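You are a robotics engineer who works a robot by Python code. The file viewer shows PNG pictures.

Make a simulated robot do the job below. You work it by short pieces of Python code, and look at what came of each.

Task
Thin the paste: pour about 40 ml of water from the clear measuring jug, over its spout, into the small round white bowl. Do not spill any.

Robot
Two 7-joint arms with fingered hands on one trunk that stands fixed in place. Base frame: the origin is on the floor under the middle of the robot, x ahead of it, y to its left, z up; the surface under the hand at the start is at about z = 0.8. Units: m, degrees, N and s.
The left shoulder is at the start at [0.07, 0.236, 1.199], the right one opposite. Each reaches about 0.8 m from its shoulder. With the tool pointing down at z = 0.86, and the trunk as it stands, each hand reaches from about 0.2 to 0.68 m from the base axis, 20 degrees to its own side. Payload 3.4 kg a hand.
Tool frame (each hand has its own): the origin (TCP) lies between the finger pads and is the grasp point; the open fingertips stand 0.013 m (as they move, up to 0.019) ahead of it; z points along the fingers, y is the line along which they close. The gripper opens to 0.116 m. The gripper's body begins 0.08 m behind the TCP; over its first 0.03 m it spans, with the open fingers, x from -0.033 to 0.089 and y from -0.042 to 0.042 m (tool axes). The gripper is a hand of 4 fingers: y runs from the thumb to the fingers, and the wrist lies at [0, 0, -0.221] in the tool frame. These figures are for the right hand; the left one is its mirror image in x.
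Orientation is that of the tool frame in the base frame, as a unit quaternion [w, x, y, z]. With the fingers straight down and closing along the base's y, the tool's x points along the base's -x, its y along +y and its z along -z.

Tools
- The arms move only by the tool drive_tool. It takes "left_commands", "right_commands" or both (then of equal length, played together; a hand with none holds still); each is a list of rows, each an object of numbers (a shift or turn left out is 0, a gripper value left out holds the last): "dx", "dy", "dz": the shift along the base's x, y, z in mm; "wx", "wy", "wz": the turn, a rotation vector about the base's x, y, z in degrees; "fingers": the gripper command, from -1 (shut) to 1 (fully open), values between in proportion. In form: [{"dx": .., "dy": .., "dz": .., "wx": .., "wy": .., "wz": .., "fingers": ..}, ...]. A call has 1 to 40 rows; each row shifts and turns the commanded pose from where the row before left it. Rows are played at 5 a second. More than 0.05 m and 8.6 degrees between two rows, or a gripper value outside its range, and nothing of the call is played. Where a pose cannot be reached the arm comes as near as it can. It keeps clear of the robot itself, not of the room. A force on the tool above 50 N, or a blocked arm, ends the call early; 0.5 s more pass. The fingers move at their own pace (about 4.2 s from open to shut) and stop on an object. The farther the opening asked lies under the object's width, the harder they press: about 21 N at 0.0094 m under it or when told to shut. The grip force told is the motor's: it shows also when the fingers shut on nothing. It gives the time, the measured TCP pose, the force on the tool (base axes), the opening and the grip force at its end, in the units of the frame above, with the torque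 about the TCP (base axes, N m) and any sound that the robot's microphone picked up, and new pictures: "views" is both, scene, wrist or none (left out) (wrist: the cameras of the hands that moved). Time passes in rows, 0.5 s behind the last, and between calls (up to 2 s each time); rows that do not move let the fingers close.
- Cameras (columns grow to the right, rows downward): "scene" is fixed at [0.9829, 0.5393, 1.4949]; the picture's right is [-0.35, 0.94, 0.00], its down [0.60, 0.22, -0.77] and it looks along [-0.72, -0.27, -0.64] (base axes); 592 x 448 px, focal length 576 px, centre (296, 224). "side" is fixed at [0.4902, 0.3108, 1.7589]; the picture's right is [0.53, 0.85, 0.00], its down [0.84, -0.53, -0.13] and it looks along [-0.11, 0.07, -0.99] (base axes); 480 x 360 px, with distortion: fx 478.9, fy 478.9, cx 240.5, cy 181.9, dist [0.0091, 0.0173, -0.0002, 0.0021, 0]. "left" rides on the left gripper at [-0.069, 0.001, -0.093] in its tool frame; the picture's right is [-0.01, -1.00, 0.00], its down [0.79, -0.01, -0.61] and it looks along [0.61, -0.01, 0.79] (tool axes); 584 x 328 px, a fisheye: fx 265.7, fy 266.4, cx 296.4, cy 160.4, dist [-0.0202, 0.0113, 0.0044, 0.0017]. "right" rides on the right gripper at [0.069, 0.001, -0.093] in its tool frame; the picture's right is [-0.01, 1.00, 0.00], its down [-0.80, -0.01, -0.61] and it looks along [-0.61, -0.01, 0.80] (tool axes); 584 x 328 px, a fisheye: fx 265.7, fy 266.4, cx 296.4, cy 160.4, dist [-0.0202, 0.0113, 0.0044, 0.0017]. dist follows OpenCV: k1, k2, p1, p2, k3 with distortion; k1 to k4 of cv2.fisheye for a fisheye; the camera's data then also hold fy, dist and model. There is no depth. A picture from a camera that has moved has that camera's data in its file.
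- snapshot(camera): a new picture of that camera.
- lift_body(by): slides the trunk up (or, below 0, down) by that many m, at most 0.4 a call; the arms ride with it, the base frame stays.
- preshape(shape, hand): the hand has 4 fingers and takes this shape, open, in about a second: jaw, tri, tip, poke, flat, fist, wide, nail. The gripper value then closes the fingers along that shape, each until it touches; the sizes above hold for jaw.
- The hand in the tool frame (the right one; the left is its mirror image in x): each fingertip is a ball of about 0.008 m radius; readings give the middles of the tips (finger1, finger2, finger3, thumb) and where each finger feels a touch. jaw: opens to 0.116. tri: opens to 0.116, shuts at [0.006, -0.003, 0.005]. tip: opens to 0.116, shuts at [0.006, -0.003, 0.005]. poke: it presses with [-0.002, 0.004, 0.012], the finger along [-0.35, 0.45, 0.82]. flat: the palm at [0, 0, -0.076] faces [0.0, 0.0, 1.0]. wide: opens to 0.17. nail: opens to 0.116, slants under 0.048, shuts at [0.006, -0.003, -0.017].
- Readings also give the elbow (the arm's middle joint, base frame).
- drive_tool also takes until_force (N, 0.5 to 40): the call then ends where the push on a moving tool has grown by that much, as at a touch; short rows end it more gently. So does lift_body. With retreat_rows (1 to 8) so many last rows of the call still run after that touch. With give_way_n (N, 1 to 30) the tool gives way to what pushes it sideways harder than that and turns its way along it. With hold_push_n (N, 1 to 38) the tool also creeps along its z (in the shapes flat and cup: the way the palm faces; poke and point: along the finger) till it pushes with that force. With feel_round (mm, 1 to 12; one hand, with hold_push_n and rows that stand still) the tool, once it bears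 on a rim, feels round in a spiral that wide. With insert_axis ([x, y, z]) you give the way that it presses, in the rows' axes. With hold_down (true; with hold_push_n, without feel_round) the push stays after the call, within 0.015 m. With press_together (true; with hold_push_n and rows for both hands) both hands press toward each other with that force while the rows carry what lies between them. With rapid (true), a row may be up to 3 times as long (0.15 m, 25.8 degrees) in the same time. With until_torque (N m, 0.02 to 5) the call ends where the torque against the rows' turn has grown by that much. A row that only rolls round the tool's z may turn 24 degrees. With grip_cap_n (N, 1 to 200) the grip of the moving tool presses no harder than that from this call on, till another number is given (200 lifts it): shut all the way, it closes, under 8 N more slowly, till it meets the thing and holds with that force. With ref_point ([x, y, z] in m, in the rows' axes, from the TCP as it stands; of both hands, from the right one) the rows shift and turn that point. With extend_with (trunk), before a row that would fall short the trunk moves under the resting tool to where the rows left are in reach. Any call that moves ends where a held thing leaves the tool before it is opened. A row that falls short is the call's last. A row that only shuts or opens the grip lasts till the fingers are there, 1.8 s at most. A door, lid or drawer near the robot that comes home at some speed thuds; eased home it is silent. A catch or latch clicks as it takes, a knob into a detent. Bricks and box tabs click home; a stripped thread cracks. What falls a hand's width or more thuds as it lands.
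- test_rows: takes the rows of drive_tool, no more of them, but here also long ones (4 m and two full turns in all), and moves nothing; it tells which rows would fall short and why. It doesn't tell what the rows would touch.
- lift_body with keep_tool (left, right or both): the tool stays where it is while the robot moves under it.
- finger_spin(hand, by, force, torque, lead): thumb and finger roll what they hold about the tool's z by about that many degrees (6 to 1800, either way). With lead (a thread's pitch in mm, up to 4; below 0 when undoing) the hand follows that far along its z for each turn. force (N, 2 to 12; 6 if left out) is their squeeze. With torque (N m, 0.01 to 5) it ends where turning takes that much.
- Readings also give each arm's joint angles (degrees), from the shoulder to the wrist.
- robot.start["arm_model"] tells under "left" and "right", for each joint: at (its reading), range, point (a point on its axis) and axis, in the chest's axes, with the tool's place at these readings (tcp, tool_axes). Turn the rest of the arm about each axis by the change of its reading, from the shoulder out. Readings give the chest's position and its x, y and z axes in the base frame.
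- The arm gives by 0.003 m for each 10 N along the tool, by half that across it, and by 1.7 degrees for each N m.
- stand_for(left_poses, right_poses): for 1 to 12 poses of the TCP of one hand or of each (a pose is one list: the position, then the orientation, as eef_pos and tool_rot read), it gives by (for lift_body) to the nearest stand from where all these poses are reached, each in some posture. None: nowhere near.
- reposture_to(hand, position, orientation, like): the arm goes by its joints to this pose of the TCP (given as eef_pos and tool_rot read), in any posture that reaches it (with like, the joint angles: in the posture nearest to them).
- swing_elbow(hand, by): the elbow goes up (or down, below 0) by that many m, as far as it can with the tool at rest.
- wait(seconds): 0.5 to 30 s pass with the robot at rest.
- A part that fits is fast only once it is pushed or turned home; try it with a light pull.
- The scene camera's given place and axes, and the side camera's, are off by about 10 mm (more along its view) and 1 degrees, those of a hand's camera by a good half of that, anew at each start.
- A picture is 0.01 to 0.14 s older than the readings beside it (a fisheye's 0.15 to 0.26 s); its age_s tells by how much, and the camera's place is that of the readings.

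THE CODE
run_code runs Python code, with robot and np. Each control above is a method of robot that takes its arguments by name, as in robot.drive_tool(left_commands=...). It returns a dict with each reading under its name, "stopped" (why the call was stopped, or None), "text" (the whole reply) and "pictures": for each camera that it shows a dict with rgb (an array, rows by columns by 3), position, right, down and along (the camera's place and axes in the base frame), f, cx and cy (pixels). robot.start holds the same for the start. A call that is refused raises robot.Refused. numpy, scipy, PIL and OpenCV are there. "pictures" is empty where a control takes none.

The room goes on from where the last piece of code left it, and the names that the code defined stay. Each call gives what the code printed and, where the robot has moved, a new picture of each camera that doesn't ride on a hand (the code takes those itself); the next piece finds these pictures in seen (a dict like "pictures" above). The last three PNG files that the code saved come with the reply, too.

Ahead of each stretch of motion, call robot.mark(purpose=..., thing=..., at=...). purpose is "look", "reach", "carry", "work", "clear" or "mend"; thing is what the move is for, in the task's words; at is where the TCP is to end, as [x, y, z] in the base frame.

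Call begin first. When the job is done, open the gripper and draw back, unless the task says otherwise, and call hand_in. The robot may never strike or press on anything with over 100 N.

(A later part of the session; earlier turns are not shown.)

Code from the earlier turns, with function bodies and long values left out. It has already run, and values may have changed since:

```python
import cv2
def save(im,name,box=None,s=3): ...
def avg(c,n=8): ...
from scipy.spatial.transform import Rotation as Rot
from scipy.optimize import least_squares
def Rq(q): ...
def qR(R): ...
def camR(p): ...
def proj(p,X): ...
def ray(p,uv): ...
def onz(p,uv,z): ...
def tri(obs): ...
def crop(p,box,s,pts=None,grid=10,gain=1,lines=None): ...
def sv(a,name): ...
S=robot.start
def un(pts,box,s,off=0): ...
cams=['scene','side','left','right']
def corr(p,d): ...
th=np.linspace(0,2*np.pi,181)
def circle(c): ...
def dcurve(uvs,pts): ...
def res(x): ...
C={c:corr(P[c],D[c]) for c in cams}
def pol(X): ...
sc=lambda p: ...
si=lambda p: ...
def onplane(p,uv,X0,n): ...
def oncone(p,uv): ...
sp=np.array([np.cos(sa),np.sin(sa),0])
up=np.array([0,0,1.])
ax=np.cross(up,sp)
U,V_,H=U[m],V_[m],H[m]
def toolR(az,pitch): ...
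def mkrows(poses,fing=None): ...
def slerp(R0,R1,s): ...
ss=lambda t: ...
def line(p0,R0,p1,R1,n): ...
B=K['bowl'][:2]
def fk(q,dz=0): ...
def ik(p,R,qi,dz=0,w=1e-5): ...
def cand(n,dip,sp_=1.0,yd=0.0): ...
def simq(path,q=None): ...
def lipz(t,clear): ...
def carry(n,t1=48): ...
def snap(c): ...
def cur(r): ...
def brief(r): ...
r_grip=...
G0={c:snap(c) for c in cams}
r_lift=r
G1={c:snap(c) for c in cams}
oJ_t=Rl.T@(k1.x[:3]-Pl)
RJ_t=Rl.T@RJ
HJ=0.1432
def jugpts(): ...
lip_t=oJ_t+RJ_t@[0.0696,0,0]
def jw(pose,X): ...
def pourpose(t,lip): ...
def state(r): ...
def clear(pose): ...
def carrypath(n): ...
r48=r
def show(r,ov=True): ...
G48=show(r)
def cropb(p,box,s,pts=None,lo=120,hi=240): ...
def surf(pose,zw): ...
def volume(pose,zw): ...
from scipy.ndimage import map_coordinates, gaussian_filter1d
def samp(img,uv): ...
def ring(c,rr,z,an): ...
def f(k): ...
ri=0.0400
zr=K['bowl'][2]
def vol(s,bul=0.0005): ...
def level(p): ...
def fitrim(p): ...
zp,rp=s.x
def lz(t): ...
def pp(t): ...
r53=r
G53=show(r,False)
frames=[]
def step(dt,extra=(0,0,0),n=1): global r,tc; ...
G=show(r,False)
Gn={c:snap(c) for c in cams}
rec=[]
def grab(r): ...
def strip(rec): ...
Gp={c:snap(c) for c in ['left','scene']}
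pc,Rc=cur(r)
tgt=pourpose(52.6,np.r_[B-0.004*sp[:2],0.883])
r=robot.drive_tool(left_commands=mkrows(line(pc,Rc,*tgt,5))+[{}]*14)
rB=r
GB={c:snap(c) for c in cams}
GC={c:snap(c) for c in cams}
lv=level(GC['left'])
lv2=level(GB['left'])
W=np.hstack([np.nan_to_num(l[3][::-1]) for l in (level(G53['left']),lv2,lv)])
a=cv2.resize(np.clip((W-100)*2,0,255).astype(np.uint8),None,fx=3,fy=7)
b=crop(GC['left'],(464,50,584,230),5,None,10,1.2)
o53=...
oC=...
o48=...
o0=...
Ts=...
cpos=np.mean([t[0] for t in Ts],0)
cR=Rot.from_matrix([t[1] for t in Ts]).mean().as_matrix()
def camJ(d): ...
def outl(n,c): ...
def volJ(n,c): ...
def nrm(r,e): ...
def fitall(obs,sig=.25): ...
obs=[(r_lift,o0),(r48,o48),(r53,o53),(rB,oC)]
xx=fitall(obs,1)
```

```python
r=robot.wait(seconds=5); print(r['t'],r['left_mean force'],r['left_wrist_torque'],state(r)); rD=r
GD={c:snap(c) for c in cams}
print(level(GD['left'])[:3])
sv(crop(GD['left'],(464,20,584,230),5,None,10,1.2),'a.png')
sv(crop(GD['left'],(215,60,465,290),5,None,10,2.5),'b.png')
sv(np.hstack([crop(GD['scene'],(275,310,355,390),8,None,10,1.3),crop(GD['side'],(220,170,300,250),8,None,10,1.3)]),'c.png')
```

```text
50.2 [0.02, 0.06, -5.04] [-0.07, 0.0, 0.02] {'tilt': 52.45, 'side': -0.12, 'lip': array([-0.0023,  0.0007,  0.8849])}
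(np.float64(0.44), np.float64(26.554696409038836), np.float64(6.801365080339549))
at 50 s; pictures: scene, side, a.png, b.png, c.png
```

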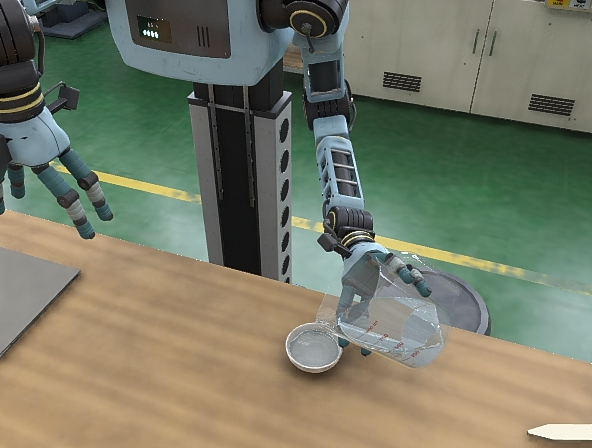

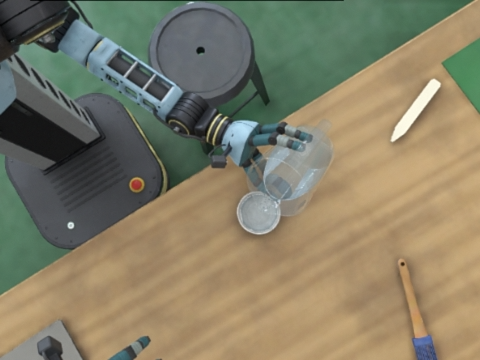

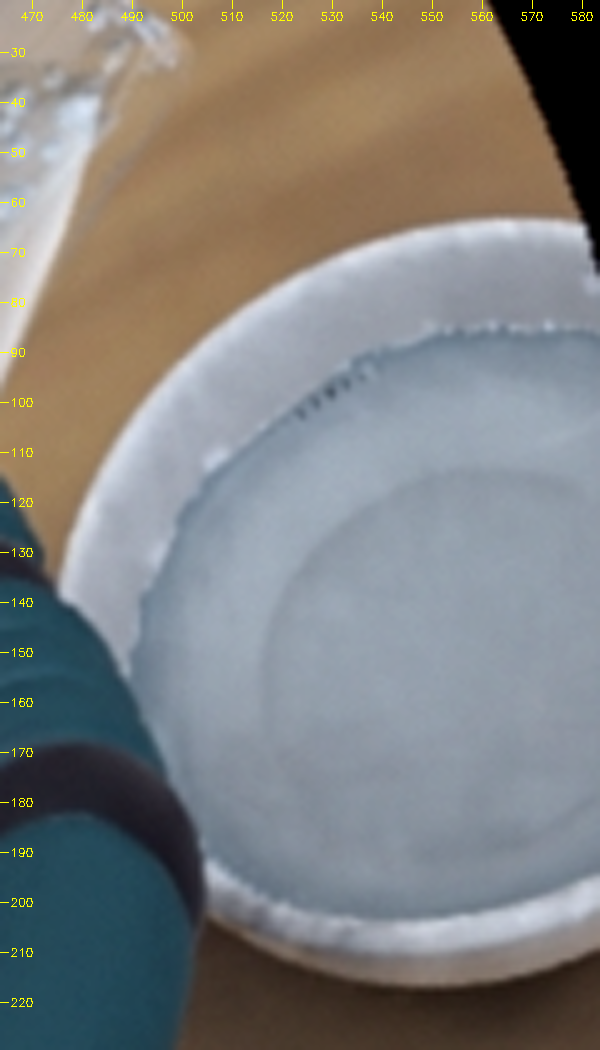

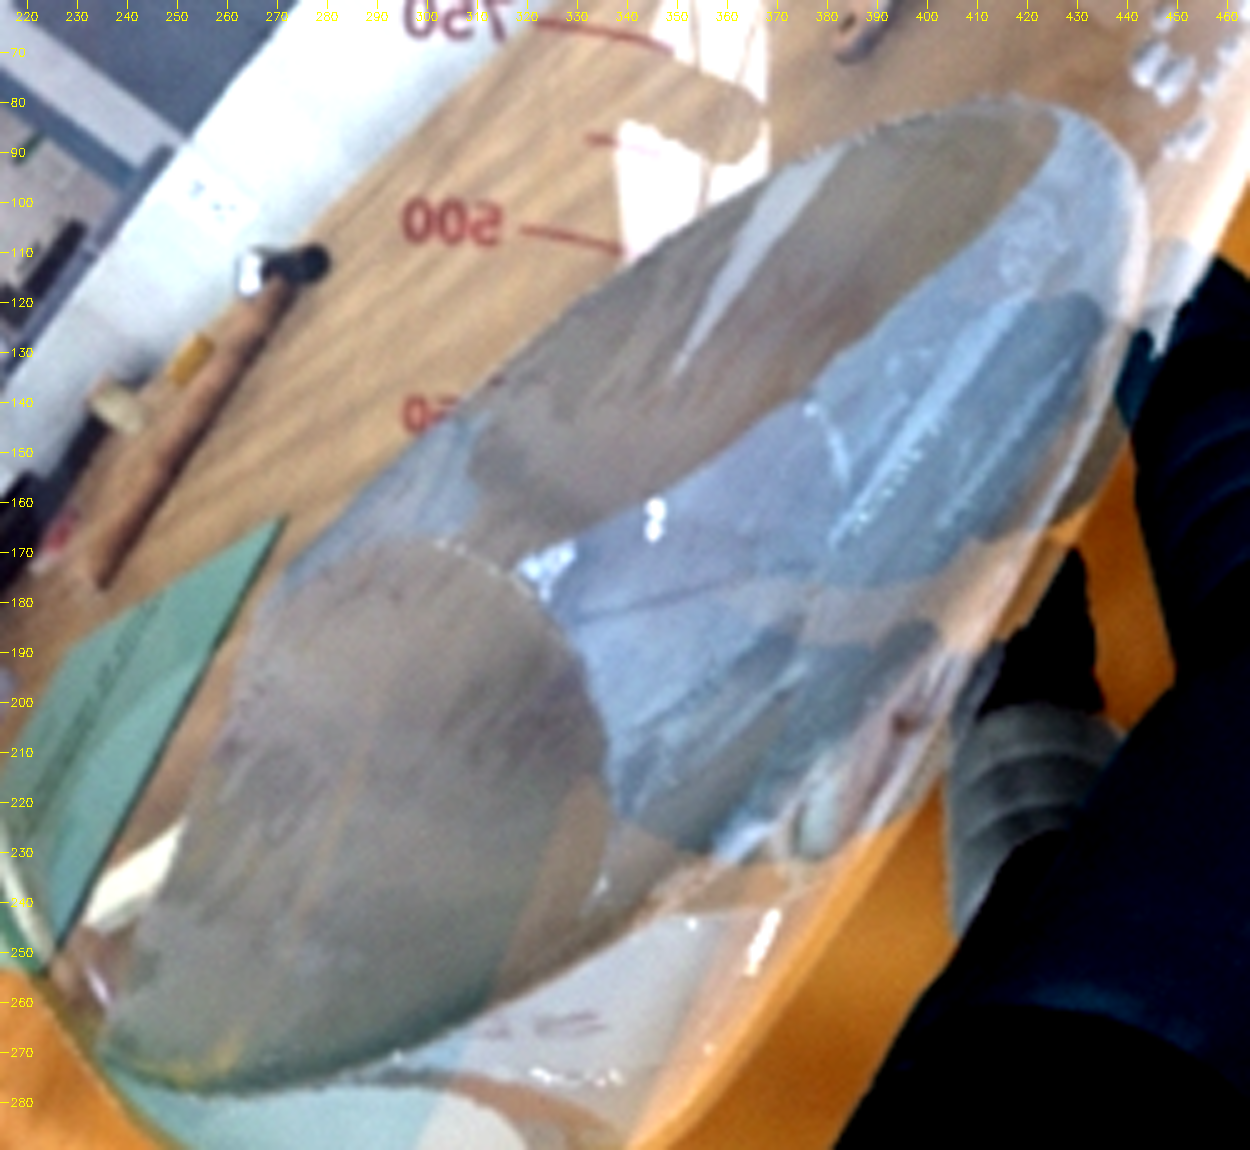

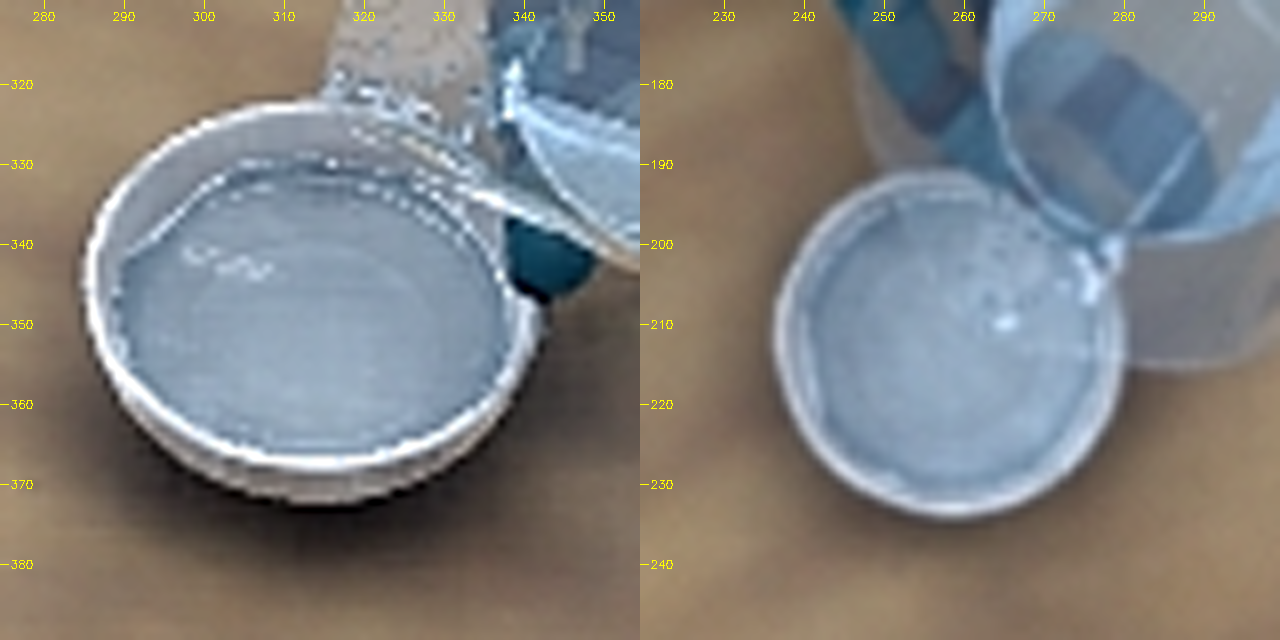

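```python
def redness(p):
    a=np.asarray(p['rgb']).astype(np.float32); x_=a[...,0]-1.6*a[...,1]+0.6*a[...,2]; return x_-cv2.GaussianBlur(x_,(0,0),4)
def shift(p,ref,box,fn=redness):
    A=fn(ref);Bm=fn(p); vv,uu=np.mgrid[box[1]:box[3],box[0]:box[2]]; a=A[vv,uu].ravel()
    def f(d):
        b=map_coordinates(Bm,[vv.ravel()+d[1],uu.ravel()+d[0]],order=3); return b*d[2]+d[3]-a
    return least_squares(f,[0.1,0.1,1,0.],diff_step=None,jac=lambda d:np.array([(f(d+e)-f(d-e))/.1 for e in np.eye(4)*.05]).T).x[:2]
seq=[('G1',G1['left'],r_lift),('48',G48['left'],r48),('53',G53['left'],r53)]+[('f%d'%i,p,None) for i,p in enumerate(frames)]+[('G',G['left'],None),('Gn',Gn['left'],None)]+[('r%d'%i,g['left'],r_) for i,(r_,g) in enumerate(rec)]+[('D',GD['left'],rD)]
SH={}
for n,p,_ in seq:
    a=shift(p,G53['left'],(293,56,335,71)); b=shift(p,G53['left'],(293,97,332,112)); SH[n]=(a+b)/2; print(n,a.round(2),b.round(2))
def fitplane(p,sh,c0):
    d=xx[:6].copy(); cj=camJ(d)
    # a shift of the marks is taken as a shift of the jug across the view at 0.15 m
    rd=ray(cj,(312,84)); X0=cj['position']+0.16*rd; X1=cj['position']+0.16*ray(cj,(312+sh[0],84+sh[1])); cj['position']=cj['position']-(X1-X0)
    n0=camR(cj).T@camR(corr(p,d))@up; n0=(RJ_t.T@cR.T@camR(p)@up)
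    im=np.asarray(p['rgb']).astype(float); bl=cv2.GaussianBlur((im[...,2]-im[...,0])/(im.sum(2)+1)*300,(0,0),.7)
    y=np.array([0,0,c0]); 
    for it,wd in enumerate([7,4,3]):
        nn=lambda y:Rot.from_rotvec([y[0]+xx[6],y[1]+xx[7],0]).as_matrix()@n0
        cc=lambda y:y[2]+nn(y)@np.array([.01,0,-.09])
        X=outl(nn(y),cc(y)); uv=proj(cj,X); tg=np.gradient(uv,axis=0); nv=np.c_[tg[:,1],-tg[:,0]]; nv/=np.linalg.norm(nv,axis=1)[:,None]+1e-9
        nv*=np.sign(((uv-uv.mean(0))*nv).sum(1))[:,None]; pts=[]
        for i in range(len(th)):
            a=np.degrees(th[i])
            if not(35<a<325) or (X[i,1]<0 and X[i,2]>-HJ+.003 and (uv[i,0]>345 or uv[i,0]<265)): continue
            ts=np.arange(-wd,wd+.01,.1); ln=uv[i]+ts[:,None]*nv[i]
            if X[i,1]<0 and X[i,2]>-HJ+.003: v=-samp(cv2.GaussianBlur(im.mean(2),(0,0),.7),ln)/2
            elif uv[i,1]>222: continue
            else: v=samp(bl,ln)
            gr=-gaussian_filter1d(v,5,order=1); j=gr.argmax()
            if 3<j<len(ts)-4 and gr[j]>.2: pts.append(ln[j])
        s=least_squares(lambda y:np.r_[np.nan_to_num(dcurve(proj(cj,outl(nn(y),cc(y))+1e-9*th[:,None]),pts))/.7,y[:2]/np.radians(1)],y,x_scale=.01,loss='soft_l1'); y=s.x
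    return volJ(nn(y),cc(y)),np.degrees(np.arctan2(-nn(y)[0],nn(y)[2])),np.degrees(y[:2]),len(pts),y[2],np.array(pts),proj(cj,outl(nn(y),cc(y)))
SS=np.linspace(-.5,1.1,161)
c0=0.004; FP={}
for n,p,_ in seq[1:]:
    o=fitplane(p,SH[n],c0); c0=o[4]; FP[n]=o; print(n,o[0],round(o[1],2),o[2].round(2),o[3],round(o[4],4),np.round(level(p)[:2],2))
sv(np.hstack([crop(p,(215,30,505,290),2,np.r_[FP[n][5]],20,1.5) for n,p,_ in seq if n in('53','G','r4')]),'a.png')
W=np.hstack([np.nan_to_num(level(p)[3][::-1]) for n,p,_ in seq[9:]])
sv(cv2.resize(np.clip((W-100)*2,0,255).astype(np.uint8),None,fx=2,fy=5),'b.png')
```

```text
G1 [-2.39  0.46] [-2.13  0.35]
48 [ 0.02 -0.15] [-0.02 -0.1 ]
53 [ 0. -0.] [0. 0.]
f0 [-0.   -0.01] [ 0.02 -0.01]
f1 [ 0.06 -0.04] [ 0.07 -0.07]
f2 [-0.17 -0.36] [ 0.01 -0.31]
f3 [-0.16 -0.33] [-0.05 -0.3 ]
f4 [-0.21 -0.33] [-0.07 -0.3 ]
f5 [-0.24 -0.39] [-0.19 -0.37]
f6 [-0.27 -0.33] [-0.21 -0.39]
f7 [-0.24 -0.31] [-0.26 -0.37]
G [-0.33 -0.38] [-0.25 -0.43]
Gn [-0.56  0.27] [-0.67  0.07]
r0 [-0.83 -0.21] [-0.74 -0.32]
r1 [-1.04 -0.35] [-0.69 -0.37]
r2 [-0.98 -0.29] [-0.75 -0.35]
r3 [-0.99 -0.29] [-0.81 -0.31]
r4 [-1.1  -0.31] [-0.84 -0.36]
r5 [-1.12 -0.21] [-0.96 -0.26]
D [-1.02 -0.2 ] [-0.87 -0.29]
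48 342.842 47.41 [0.89 0.66] 78 0.0013 [0. 0.]
53 342.188 52.5 [1.06 0.5 ] 74 0.0014 [0. 0.]
f0 344.546 52.76 [2.13 0.47] 75 0.0016 [0.02 1.06]
f1 339.129 53.14 [0.97 0.34] 77 0.0012 [-0.01 -0.53]
f2 343.428 53.7 [2.11 0.51] 72 0.0015 [0.01 0.53]
f3 349.536 53.65 [0.82 0.86] 59 0.002 [-0.01 -0.53]
f4 347.453 54.06 [1.12 0.72] 61 0.0018 [0. 0.]
f5 344.47 54.76 [0.91 0.43] 52 0.0016 [0. 0.]
f6 339.362 54.54 [0.86 0.93] 53 0.0012 [0.01 0.53]
f7 335.657 55.48 [1.19 0.7 ] 51 0.0008 [ -0.27 -12.98]
G 339.08 55.14 [1.19 1.06] 52 0.0011 [ -0.25 -12.11]
Gn 340.546 55.72 [0.74 0.47] 50 0.0012 [0.05 2.68]
r0 326.458 56.62 [2.65 0.72] 49 -0.0 [ 0.89 60.24]
r1 326.125 57.24 [-1.28  0.15] 54 -0.0001 [0.15 8.31]
r2 324.068 57.53 [ 2.18 -0.12] 53 -0.0004 [ 0.19 10.66]
r3 319.42 57.16 [0.15 0.22] 57 -0.0007 [ 0.33 19.3 ]
r4 311.473 57.07 [0.65 0.31] 56 -0.0013 [ -0.31 -14.69]
r5 313.259 51.87 [1.41 0.63] 78 -0.001 [ 0.44 26.55]
D 313.145 51.86 [1.42 0.63] 77 -0.001 [ 0.44 26.55]
at 50 s; pictures: a.png, b.png
```

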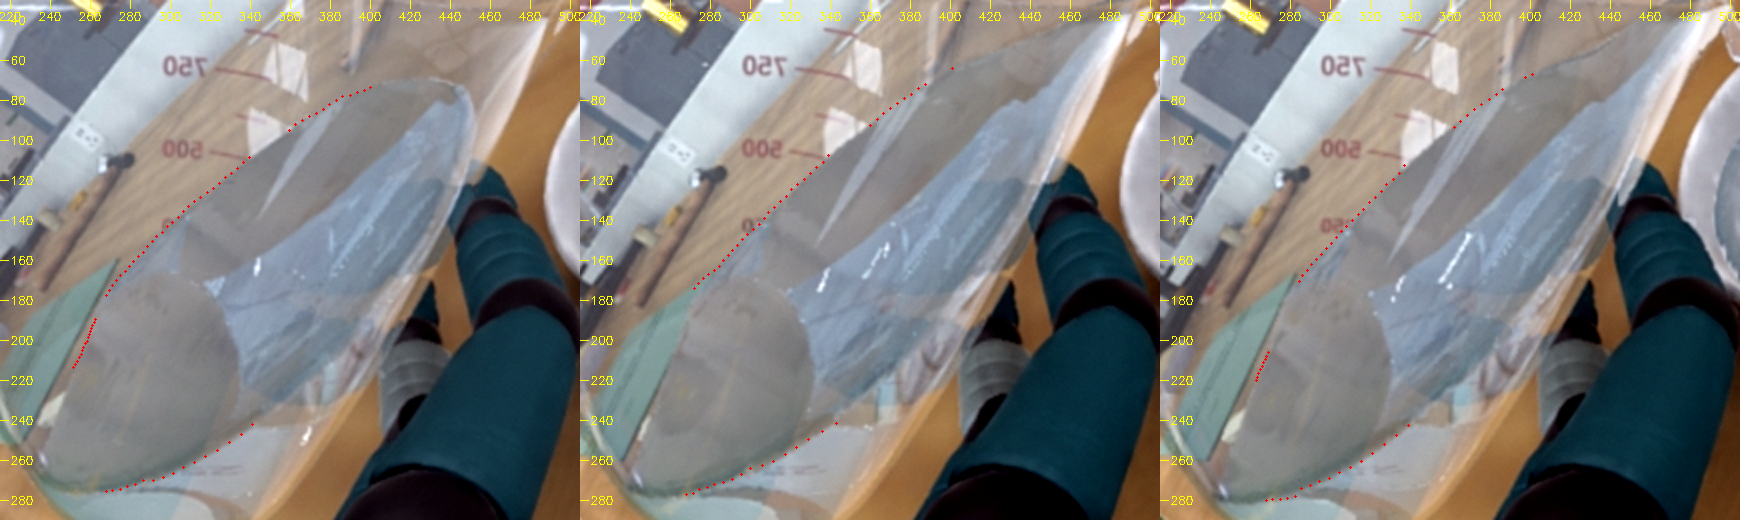

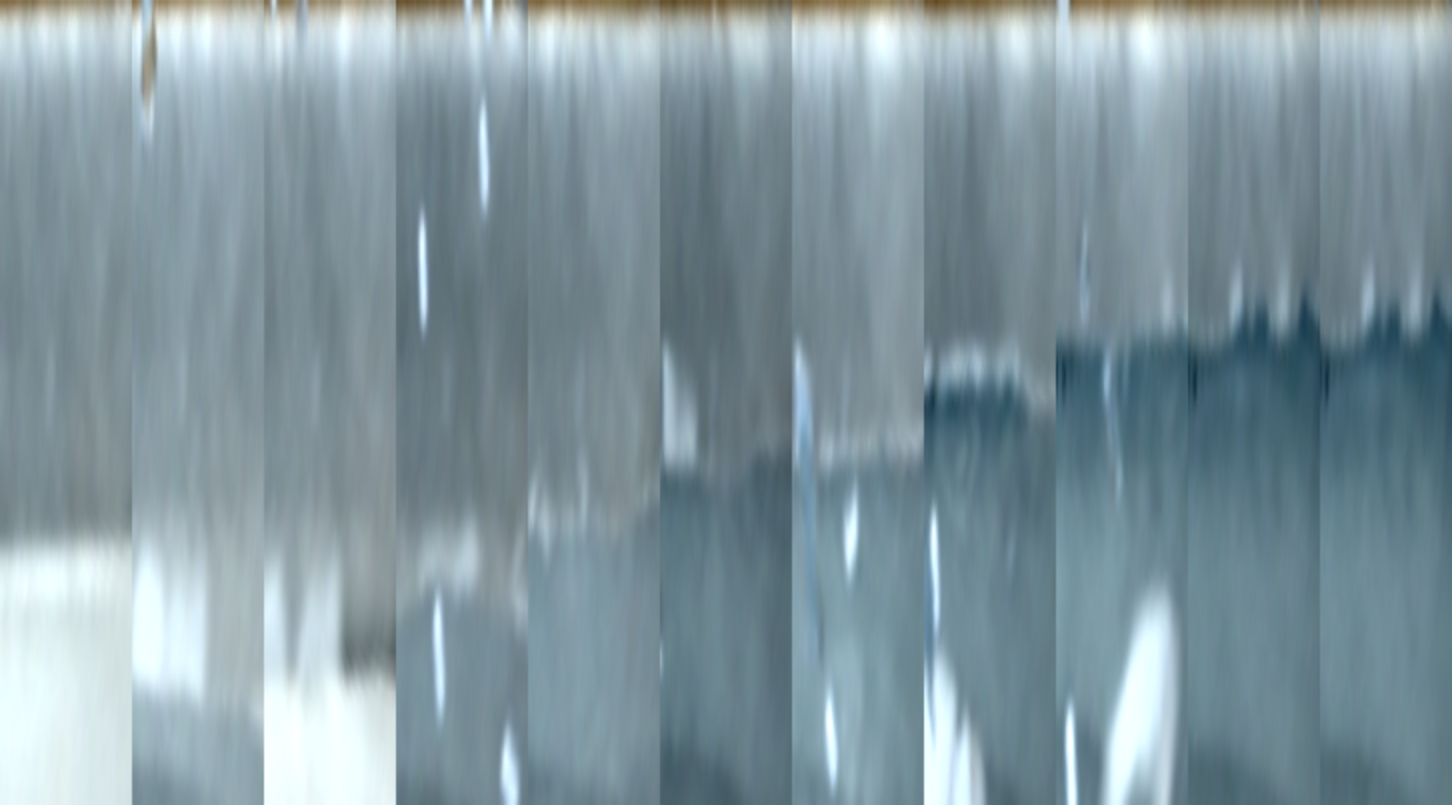

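```python
def lev2(p):
    W=level(p)[3][...,0]; d=gaussian_filter1d(gaussian_filter1d(np.nan_to_num(W),2,axis=0,order=1),1.5,axis=1); d[(SS<.28)|(SS>.85)]=0
    return float(np.median(SS[d.argmax(0)]))
print([lev2(g['left']) for _,g in rec[3:]],lev2(GD['left']))
pP,RP=cur(rec[3][0]); lP=pP+RP@lip_t+[0,0,.001]
RP2=Rot.from_rotvec(ax*np.radians(.15)).as_matrix()@RP; pourP=(lP-RP2@lip_t,RP2)
back=pourpose(52.6,np.r_[B-0.004*sp[:2],0.883])
robot.mark(purpose='work',thing='clear measuring jug',at=[float(v) for v in pourP[0]])
n0=len(rec)
r=robot.drive_tool(left_commands=mkrows(line(*back,*pourP,12))); grab(r); hist=[lev2(rec[-1][1]['left'])]; print(hist[-1])
for i in range(11):
    if hist[-1]>=.555 or r['stopped']: break
    r=robot.wait(seconds=.5); grab(r); hist.append(lev2(rec[-1][1]['left'])); print(hist[-1])
done=hist[-1]>=.535
if done:
    r=robot.drive_tool(left_commands=mkrows(line(*pourP,*back,5))+[{}]*10); grab(r); rE=r
    GE={c:snap(c) for c in cams}; print('final',lev2(GE['left']),vol(lev2(GE['left'])))
new=rec[n0:]; idx=np.unique(np.linspace(0,len(new)-1,8).round().astype(int)); new=[new[i] for i in idx]
sv(strip(new[:4]),'a.png')
if len(new)>4: sv(strip(new[4:]),'b.png')
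```

```text
[0.33000000000000007, 0.42000000000000004, 0.45000000000000007] 0.45000000000000007
52.7 {'tilt': 57.29, 'side': -0.18, 'lip': array([-0.0034,  0.0003,  0.8732])} None [-0.07, 0.01, 0.01] None
0.44000000000000006
53.3 {'tilt': 57.29, 'side': -0.18, 'lip': array([-0.0033,  0.0003,  0.8732])} [0.39, -0.66, -4.98] [-0.06, 0.02, 0.0] None
0.45000000000000007
53.9 {'tilt': 57.29, 'side': -0.18, 'lip': array([-0.0033,  0.0003,  0.8732])} [0.09, 0.28, -5.17] [-0.09, 0.02, 0.01] None
0.48
54.5 {'tilt': 57.29, 'side': -0.18, 'lip': array([-0.0033,  0.0003,  0.8732])} [0.12, -0.08, -4.64] [-0.08, 0.01, -0.03] None
0.5
55.0 {'tilt': 57.29, 'side': -0.18, 'lip': array([-0.0033,  0.0003,  0.8732])} [-0.02, -0.16, -5.34] [-0.1, -0.01, 0.04] None
0.51
55.6 {'tilt': 57.29, 'side': -0.18, 'lip': array([-0.0033,  0.0003,  0.8732])} [-0.17, -0.15, -4.96] [-0.09, 0.01, -0.02] None
0.505
56.2 {'tilt': 57.29, 'side': -0.18, 'lip': array([-0.0033,  0.0003,  0.8732])} [-0.39, 0.09, -4.96] [-0.09, 0.0, -0.04] None
0.5
56.8 {'tilt': 57.29, 'side': -0.18, 'lip': array([-0.0033,  0.0003,  0.8732])} [-0.34, -0.35, -4.95] [-0.08, 0.0, -0.02] None
0.51
57.4 {'tilt': 57.29, 'side': -0.18, 'lip': array([-0.0033,  0.0003,  0.8732])} [0.43, -0.21, -5.33] [-0.08, 0.0, -0.01] None
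0.505
57.9 {'tilt': 57.29, 'side': -0.18, 'lip': array([-0.0033,  0.0003,  0.8732])} [-0.04, 0.0, -4.57] [-0.07, 0.0, -0.02] None
0.5
58.5 {'tilt': 57.29, 'side': -0.18, 'lip': array([-0.0033,  0.0003,  0.8732])} [-0.44, -0.01, -4.69] [-0.09, 0.01, -0.03] None
0.5
59.1 {'tilt': 57.29, 'side': -0.18, 'lip': array([-0.0033,  0.0003,  0.8732])} [0.29, -0.29, -5.04] [-0.09, -0.03, 0.01] None
0.5
at 59 s; pictures: scene, side, a.png, b.png
```

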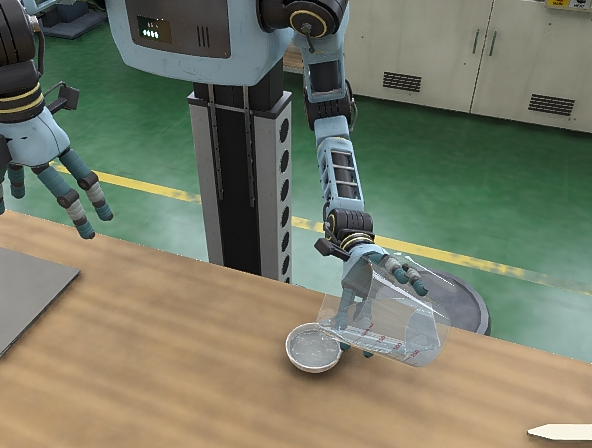

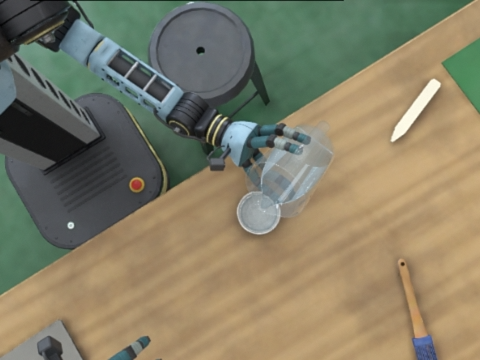

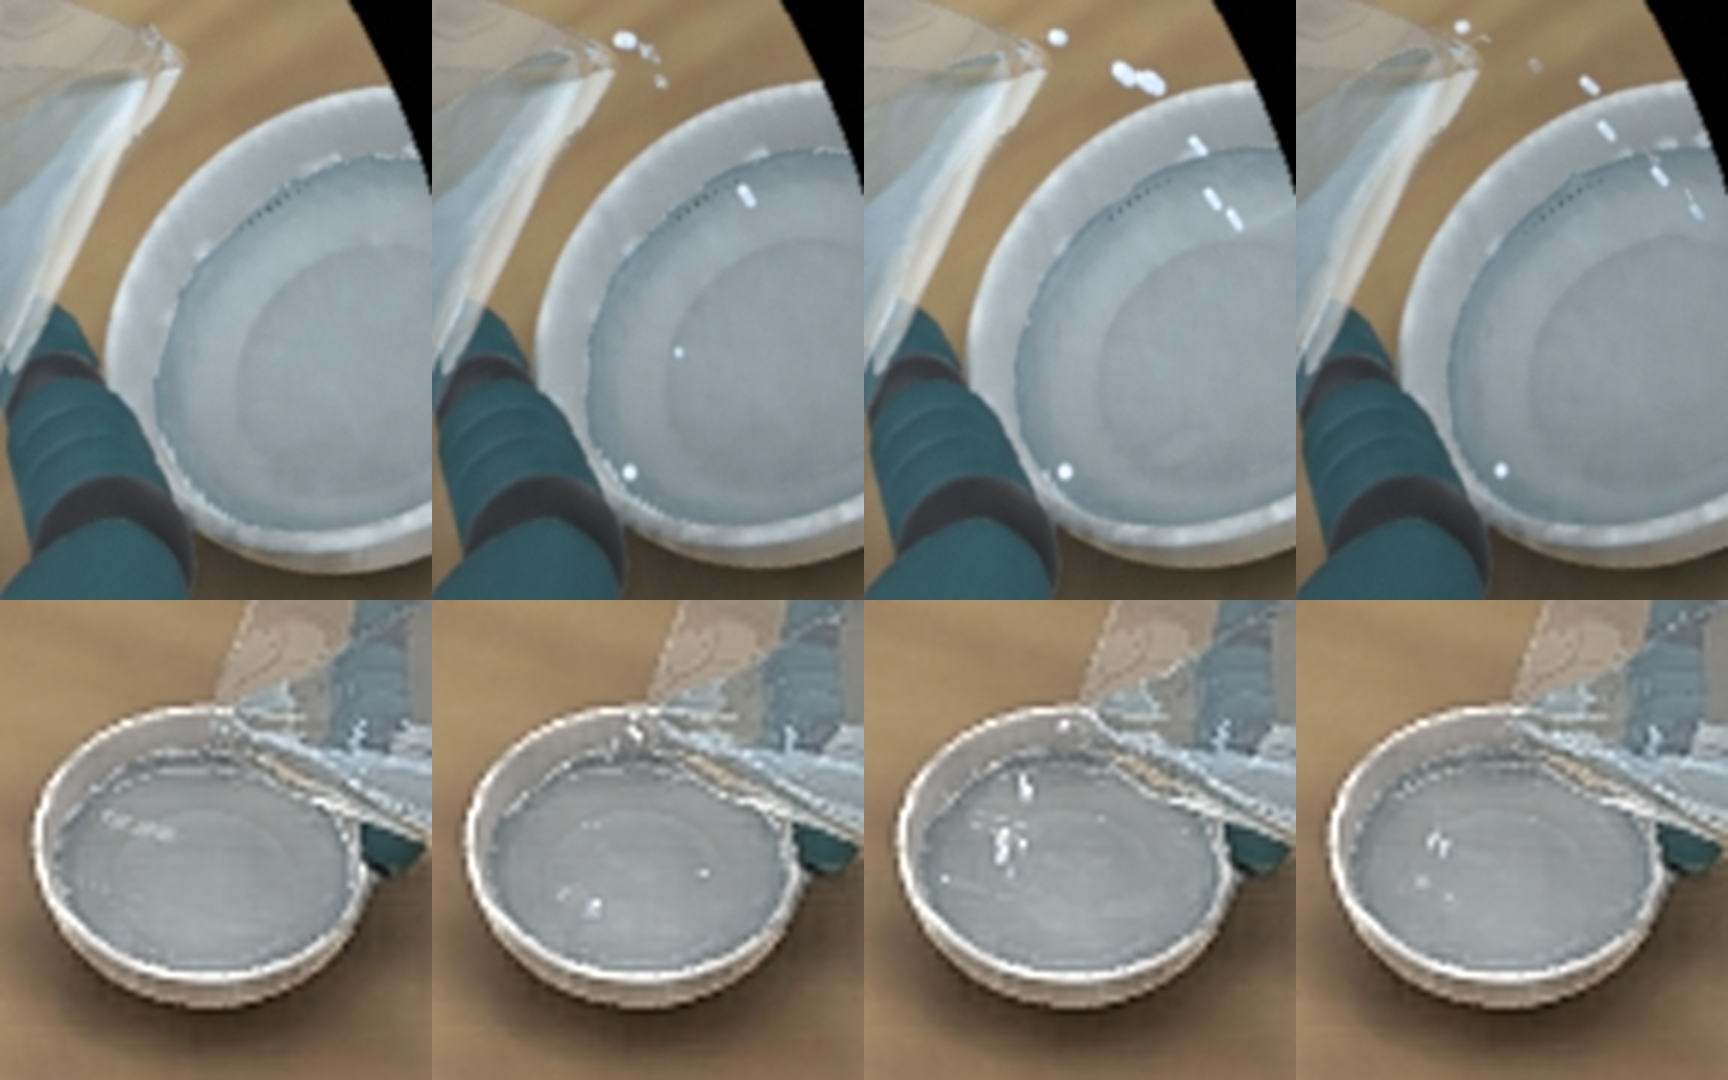

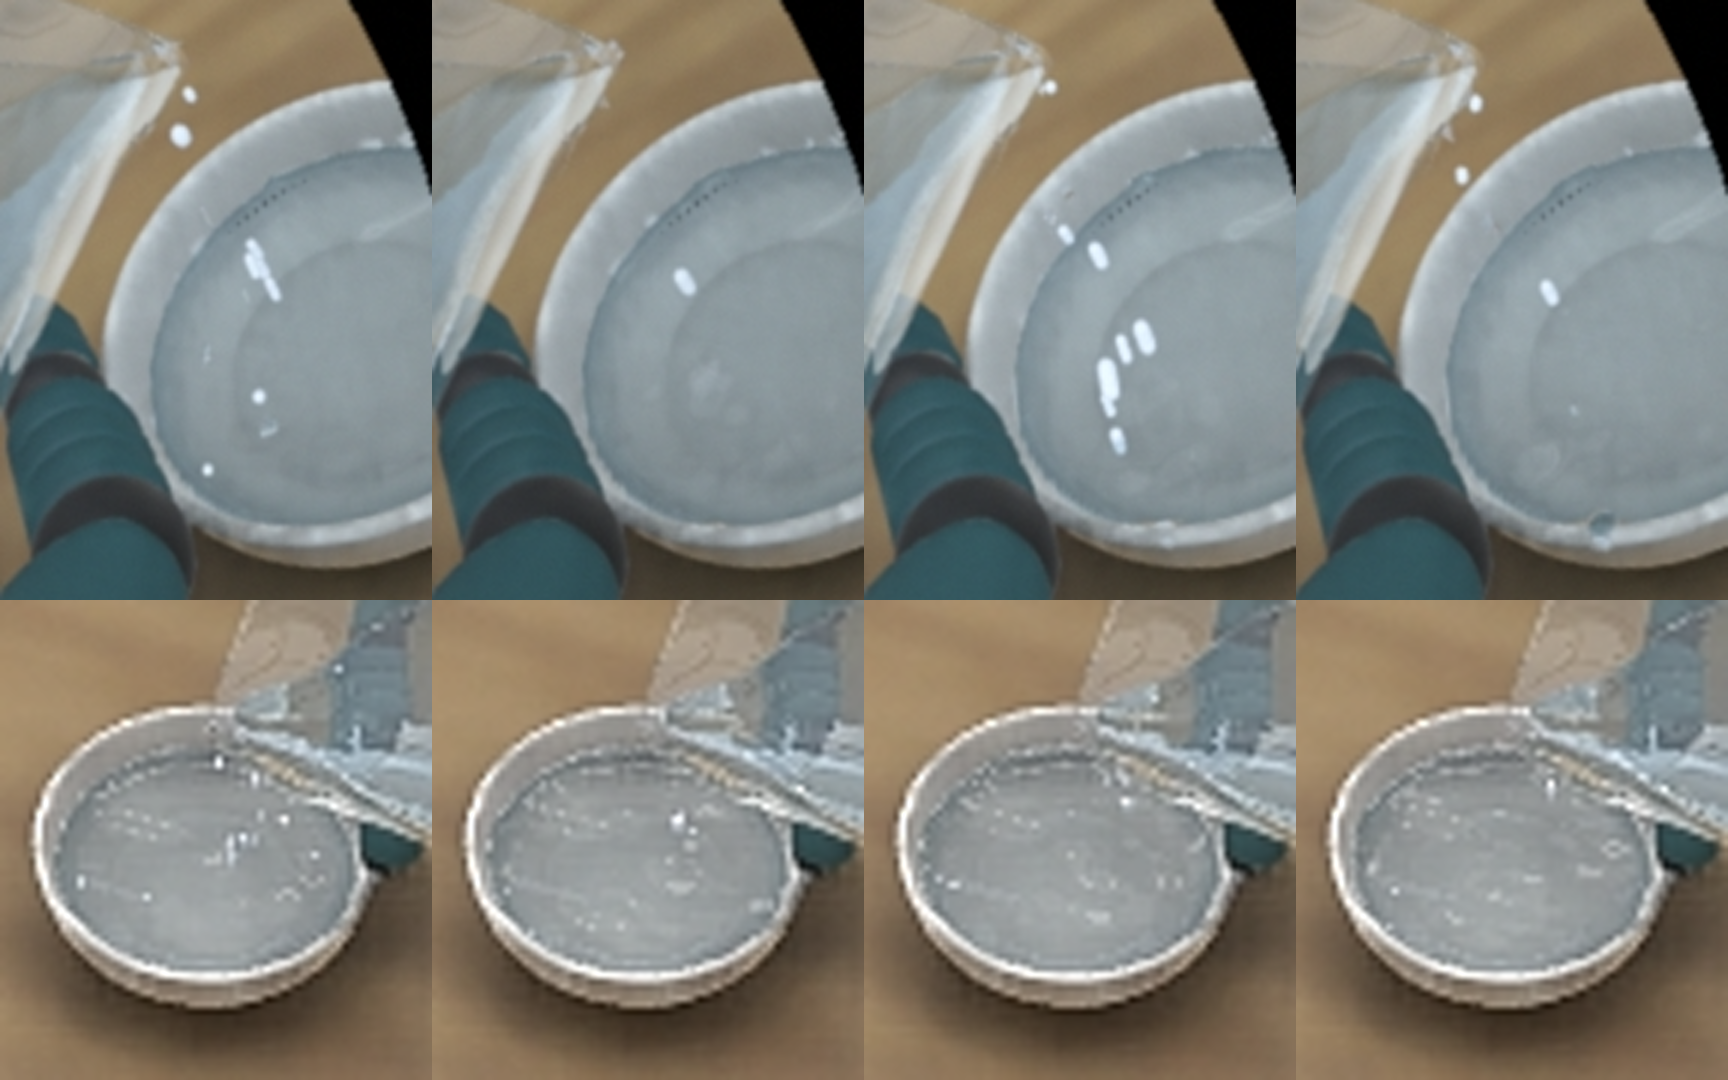

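```python
RP3=Rot.from_rotvec(ax*np.radians(.42)).as_matrix()@RP2; pour3=(lP+0.003*ax-RP3@lip_t,RP3)
n1=len(rec)
r=robot.drive_tool(left_commands=mkrows(line(*pourP,*pour3,3))); grab(r); hist=[lev2(rec[-1][1]['left'])]; print(hist[-1])
for i in range(4):
    if hist[-1]>=.555 or r['stopped']: break
    r=robot.wait(seconds=.5); grab(r); hist.append(lev2(rec[-1][1]['left'])); print(hist[-1])
r=robot.drive_tool(left_commands=mkrows(line(*pour3,*back,5))+[{}]*10); grab(r); rE=r
GE={c:snap(c) for c in cams}; print('final',lev2(GE['left']),vol(lev2(GE['left'])))
new=rec[n1:]
sv(strip(new[:3]),'a.png')
if len(new)>3: sv(strip(new[3:]),'b.png')
def jugvol(p,c0=-.0013):
    sh=(shift(p,G53['left'],(293,56,335,71))+shift(p,G53['left'],(293,97,332,112)))/2; o=fitplane(p,sh,c0); return o[0],round(o[1],2),o[2].round(2),sh.round(2)
for r_,g in rec[n0:]: print(r_['t'],jugvol(g['left']))
print(jugvol(GE['left']))
```

```text
62.1 {'tilt': 57.7, 'side': 0.17, 'lip': array([-0.0023,  0.0034,  0.8745])} None [-0.05, 0.03, 0.0] None
0.51
62.7 {'tilt': 57.67, 'side': 0.14, 'lip': array([-0.0024,  0.0036,  0.8746])} [-0.02, -0.11, -4.86] [-0.04, 0.05, -0.02] None
0.51
63.3 {'tilt': 57.67, 'side': 0.14, 'lip': array([-0.0024,  0.0036,  0.8745])} [0.1, 0.15, -5.11] [-0.1, 0.0, 0.01] None
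0.56
66.4 {'tilt': 52.59, 'side': 0.03, 'lip': array([-0.0031,  0.0005,  0.8842])} [-0.22, -0.03, -4.87] [-0.07, 0.0, -0.02] None
final 0.535 33.139176816744516
52.7 (np.float64(311.834), np.float64(56.44), array([0.99, 0.96]), array([-0.93, -0.3 ]))
53.3 (np.float64(312.161), np.float64(57.09), array([1.07, 0.33]), array([-1.  , -0.06]))
53.9 (np.float64(311.091), np.float64(57.11), array([0.96, 0.32]), array([-0.98, -0.03]))
54.5 (np.float64(309.925), np.float64(57.04), array([1.02, 0.39]), array([-1.1,  0. ]))
55.0 (np.float64(308.999), np.float64(57.2), array([0.97, 0.23]), array([-1.06, -0.08]))
55.6 (np.float64(308.911), np.float64(57.11), array([0.98, 0.32]), array([-1.06,  0.01]))
56.2 (np.float64(309.311), np.float64(57.05), array([1.  , 0.38]), array([-1.06, -0.17]))
56.8 (np.float64(308.527), np.float64(57.08), array([0.95, 0.34]), array([-1.07, -0.21]))
57.4 (np.float64(308.478), np.float64(57.05), array([0.94, 0.37]), array([-0.94, -0.2 ]))
57.9 (np.float64(308.073), np.float64(57.07), array([0.9 , 0.35]), array([-1.06, -0.2 ]))
58.5 (np.float64(307.7), np.float64(57.06), array([0.99, 0.36]), array([-1.07, -0.18]))
59.1 (np.float64(307.53), np.float64(57.1), array([0.98, 0.33]), array([-1.05, -0.18]))
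62.1 (np.float64(315.893), np.float64(57.13), array([1.62, 0.68]), array([-1.  , -0.18]))
62.7 (np.float64(307.34), np.float64(57.5), array([1.09, 0.31]), array([-0.96, -0.15]))
63.3 (np.float64(304.341), np.float64(57.53), array([1.73, 0.28]), array([-1.07, -0.12]))
66.4 (np.float64(305.229), np.float64(52.0), array([1.4 , 0.66]), array([-1.08, -0.11]))
(np.float64(305.707), np.float64(52.1), array([1.31, 0.56]), array([-0.99, -0.1 ]))
at 66 s; pictures: scene, side, a.png, b.png
```

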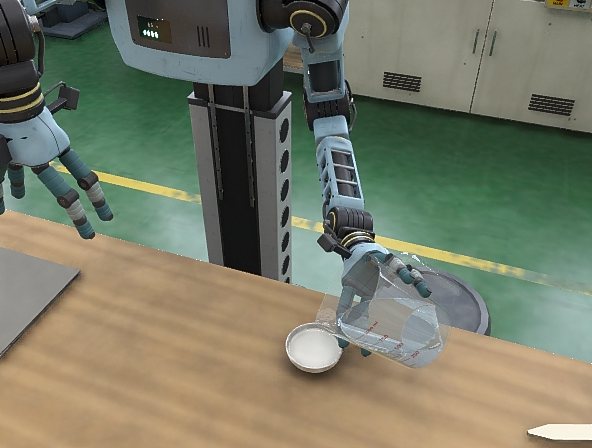

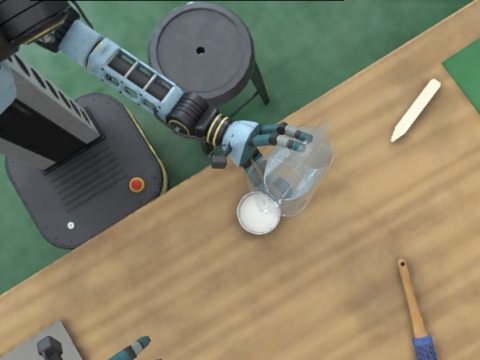

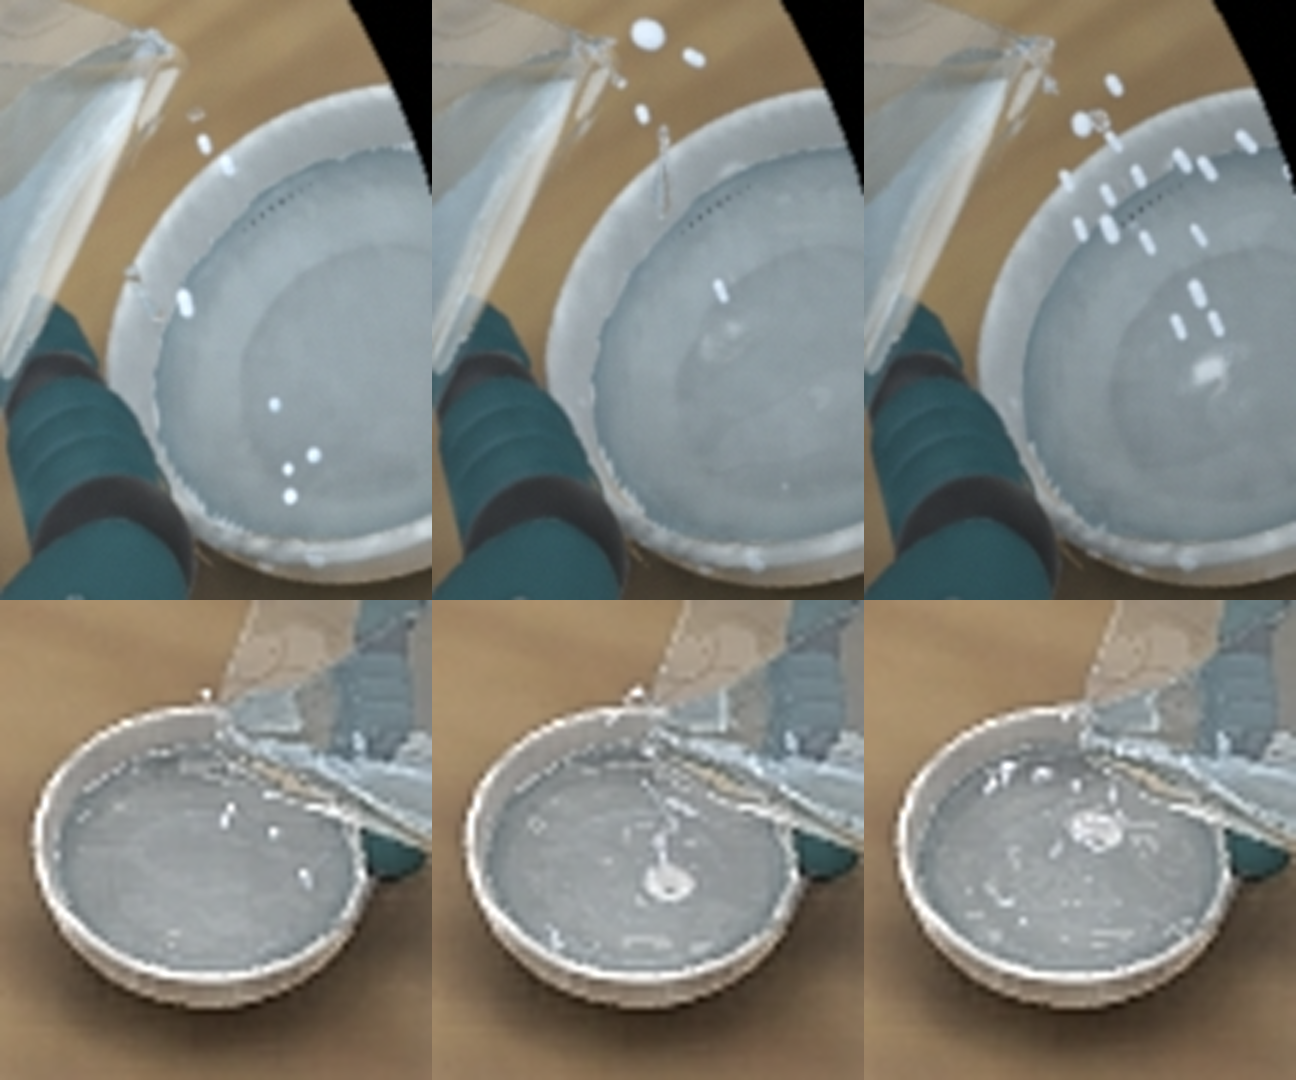

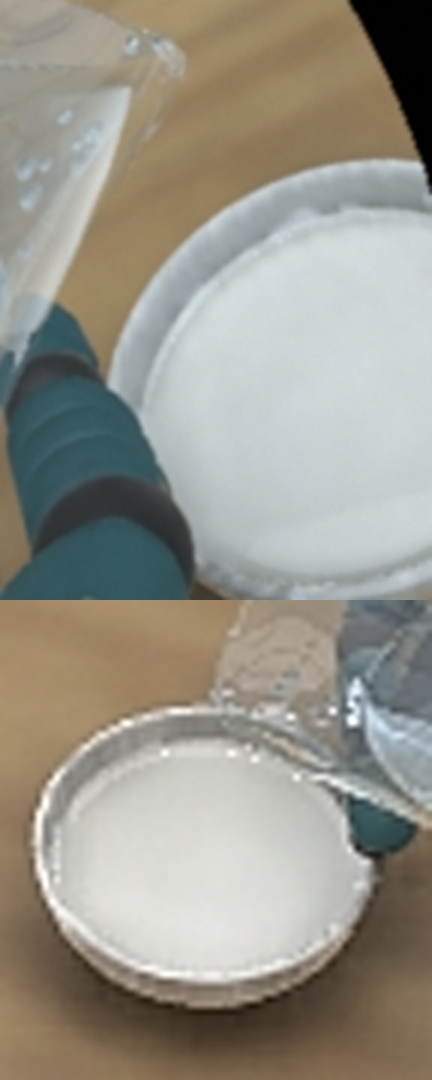

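```python
GF={c:snap(c) for c in cams}
lv=level(GF['left']); print(lv[:3],level(GE['left'])[:3],jugvol(GF['left']))
def edgepts(p,c,angs,s0):
    im=np.asarray(p['rgb']).astype(float).mean(2); o=[]
    for a in np.radians(angs):
        s=np.linspace(s0-.2,s0+.18,77); uv=proj(p,ring(c,rp+(ri-rp)*s,zp+(zr-zp)*s,a+0*s)); v=samp(im,uv)
        if not np.isnan(v).any(): o.append(uv[gaussian_filter1d(v,3,order=1).argmin()])
    return np.array(o)
kf,_=fitrim(GF['left'])
eL=edgepts(GF['left'],kf,np.arange(-30,80,5),lv[0]); eS=edgepts(GF['scene'],B,np.arange(200,300,5),lv[0]); eT=edgepts(GF['side'],B,np.arange(190,380,8),lv[0]); eR=edgepts(GF['right'],B,np.arange(20,110,8),lv[0])
s=least_squares(lambda k:np.r_[dcurve(proj(GF['left'],circle([*kf[:2],*k])),eL),dcurve(proj(GF['scene'],circle([*B,*k])),eS),dcurve(proj(GF['side'],circle([*B,*k])),eT)],[.822,.037],x_scale=.01,loss='soft_l1',f_scale=.5)
z1,r1=s.x; print(s.x,np.std(s.fun),'ml',np.pi*(z1-zp)*(rp**2+rp*r1+r1**2)/3*1e6)
sv(crop(GF['left'],(424,10,584,328),4,eL,20,1.3),'a.png')
sv(crop(GF['scene'],(255,285,395,405),9,eS,10,1.5),'b.png')
sv(np.hstack([crop(GF['side'],(210,160,310,260),7,eT,10,1.5),crop(GF['right'],(470,0,570,100),7,None,10,1.5)]),'c.png')
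```

```text
(np.float64(0.6300000000000001), np.float64(40.01311851455844), np.float64(10.148884437171278)) (np.float64(0.6300000000000001), np.float64(40.01311851455844), np.float64(10.32302869910627)) (np.float64(305.958), np.float64(52.03), array([1.4 , 0.64]), array([-0.99, -0.15]))
[0.8226 0.0372] 0.6138853203009982 ml 38.28166234646623
at 67 s; pictures: a.png, b.png, c.png
```

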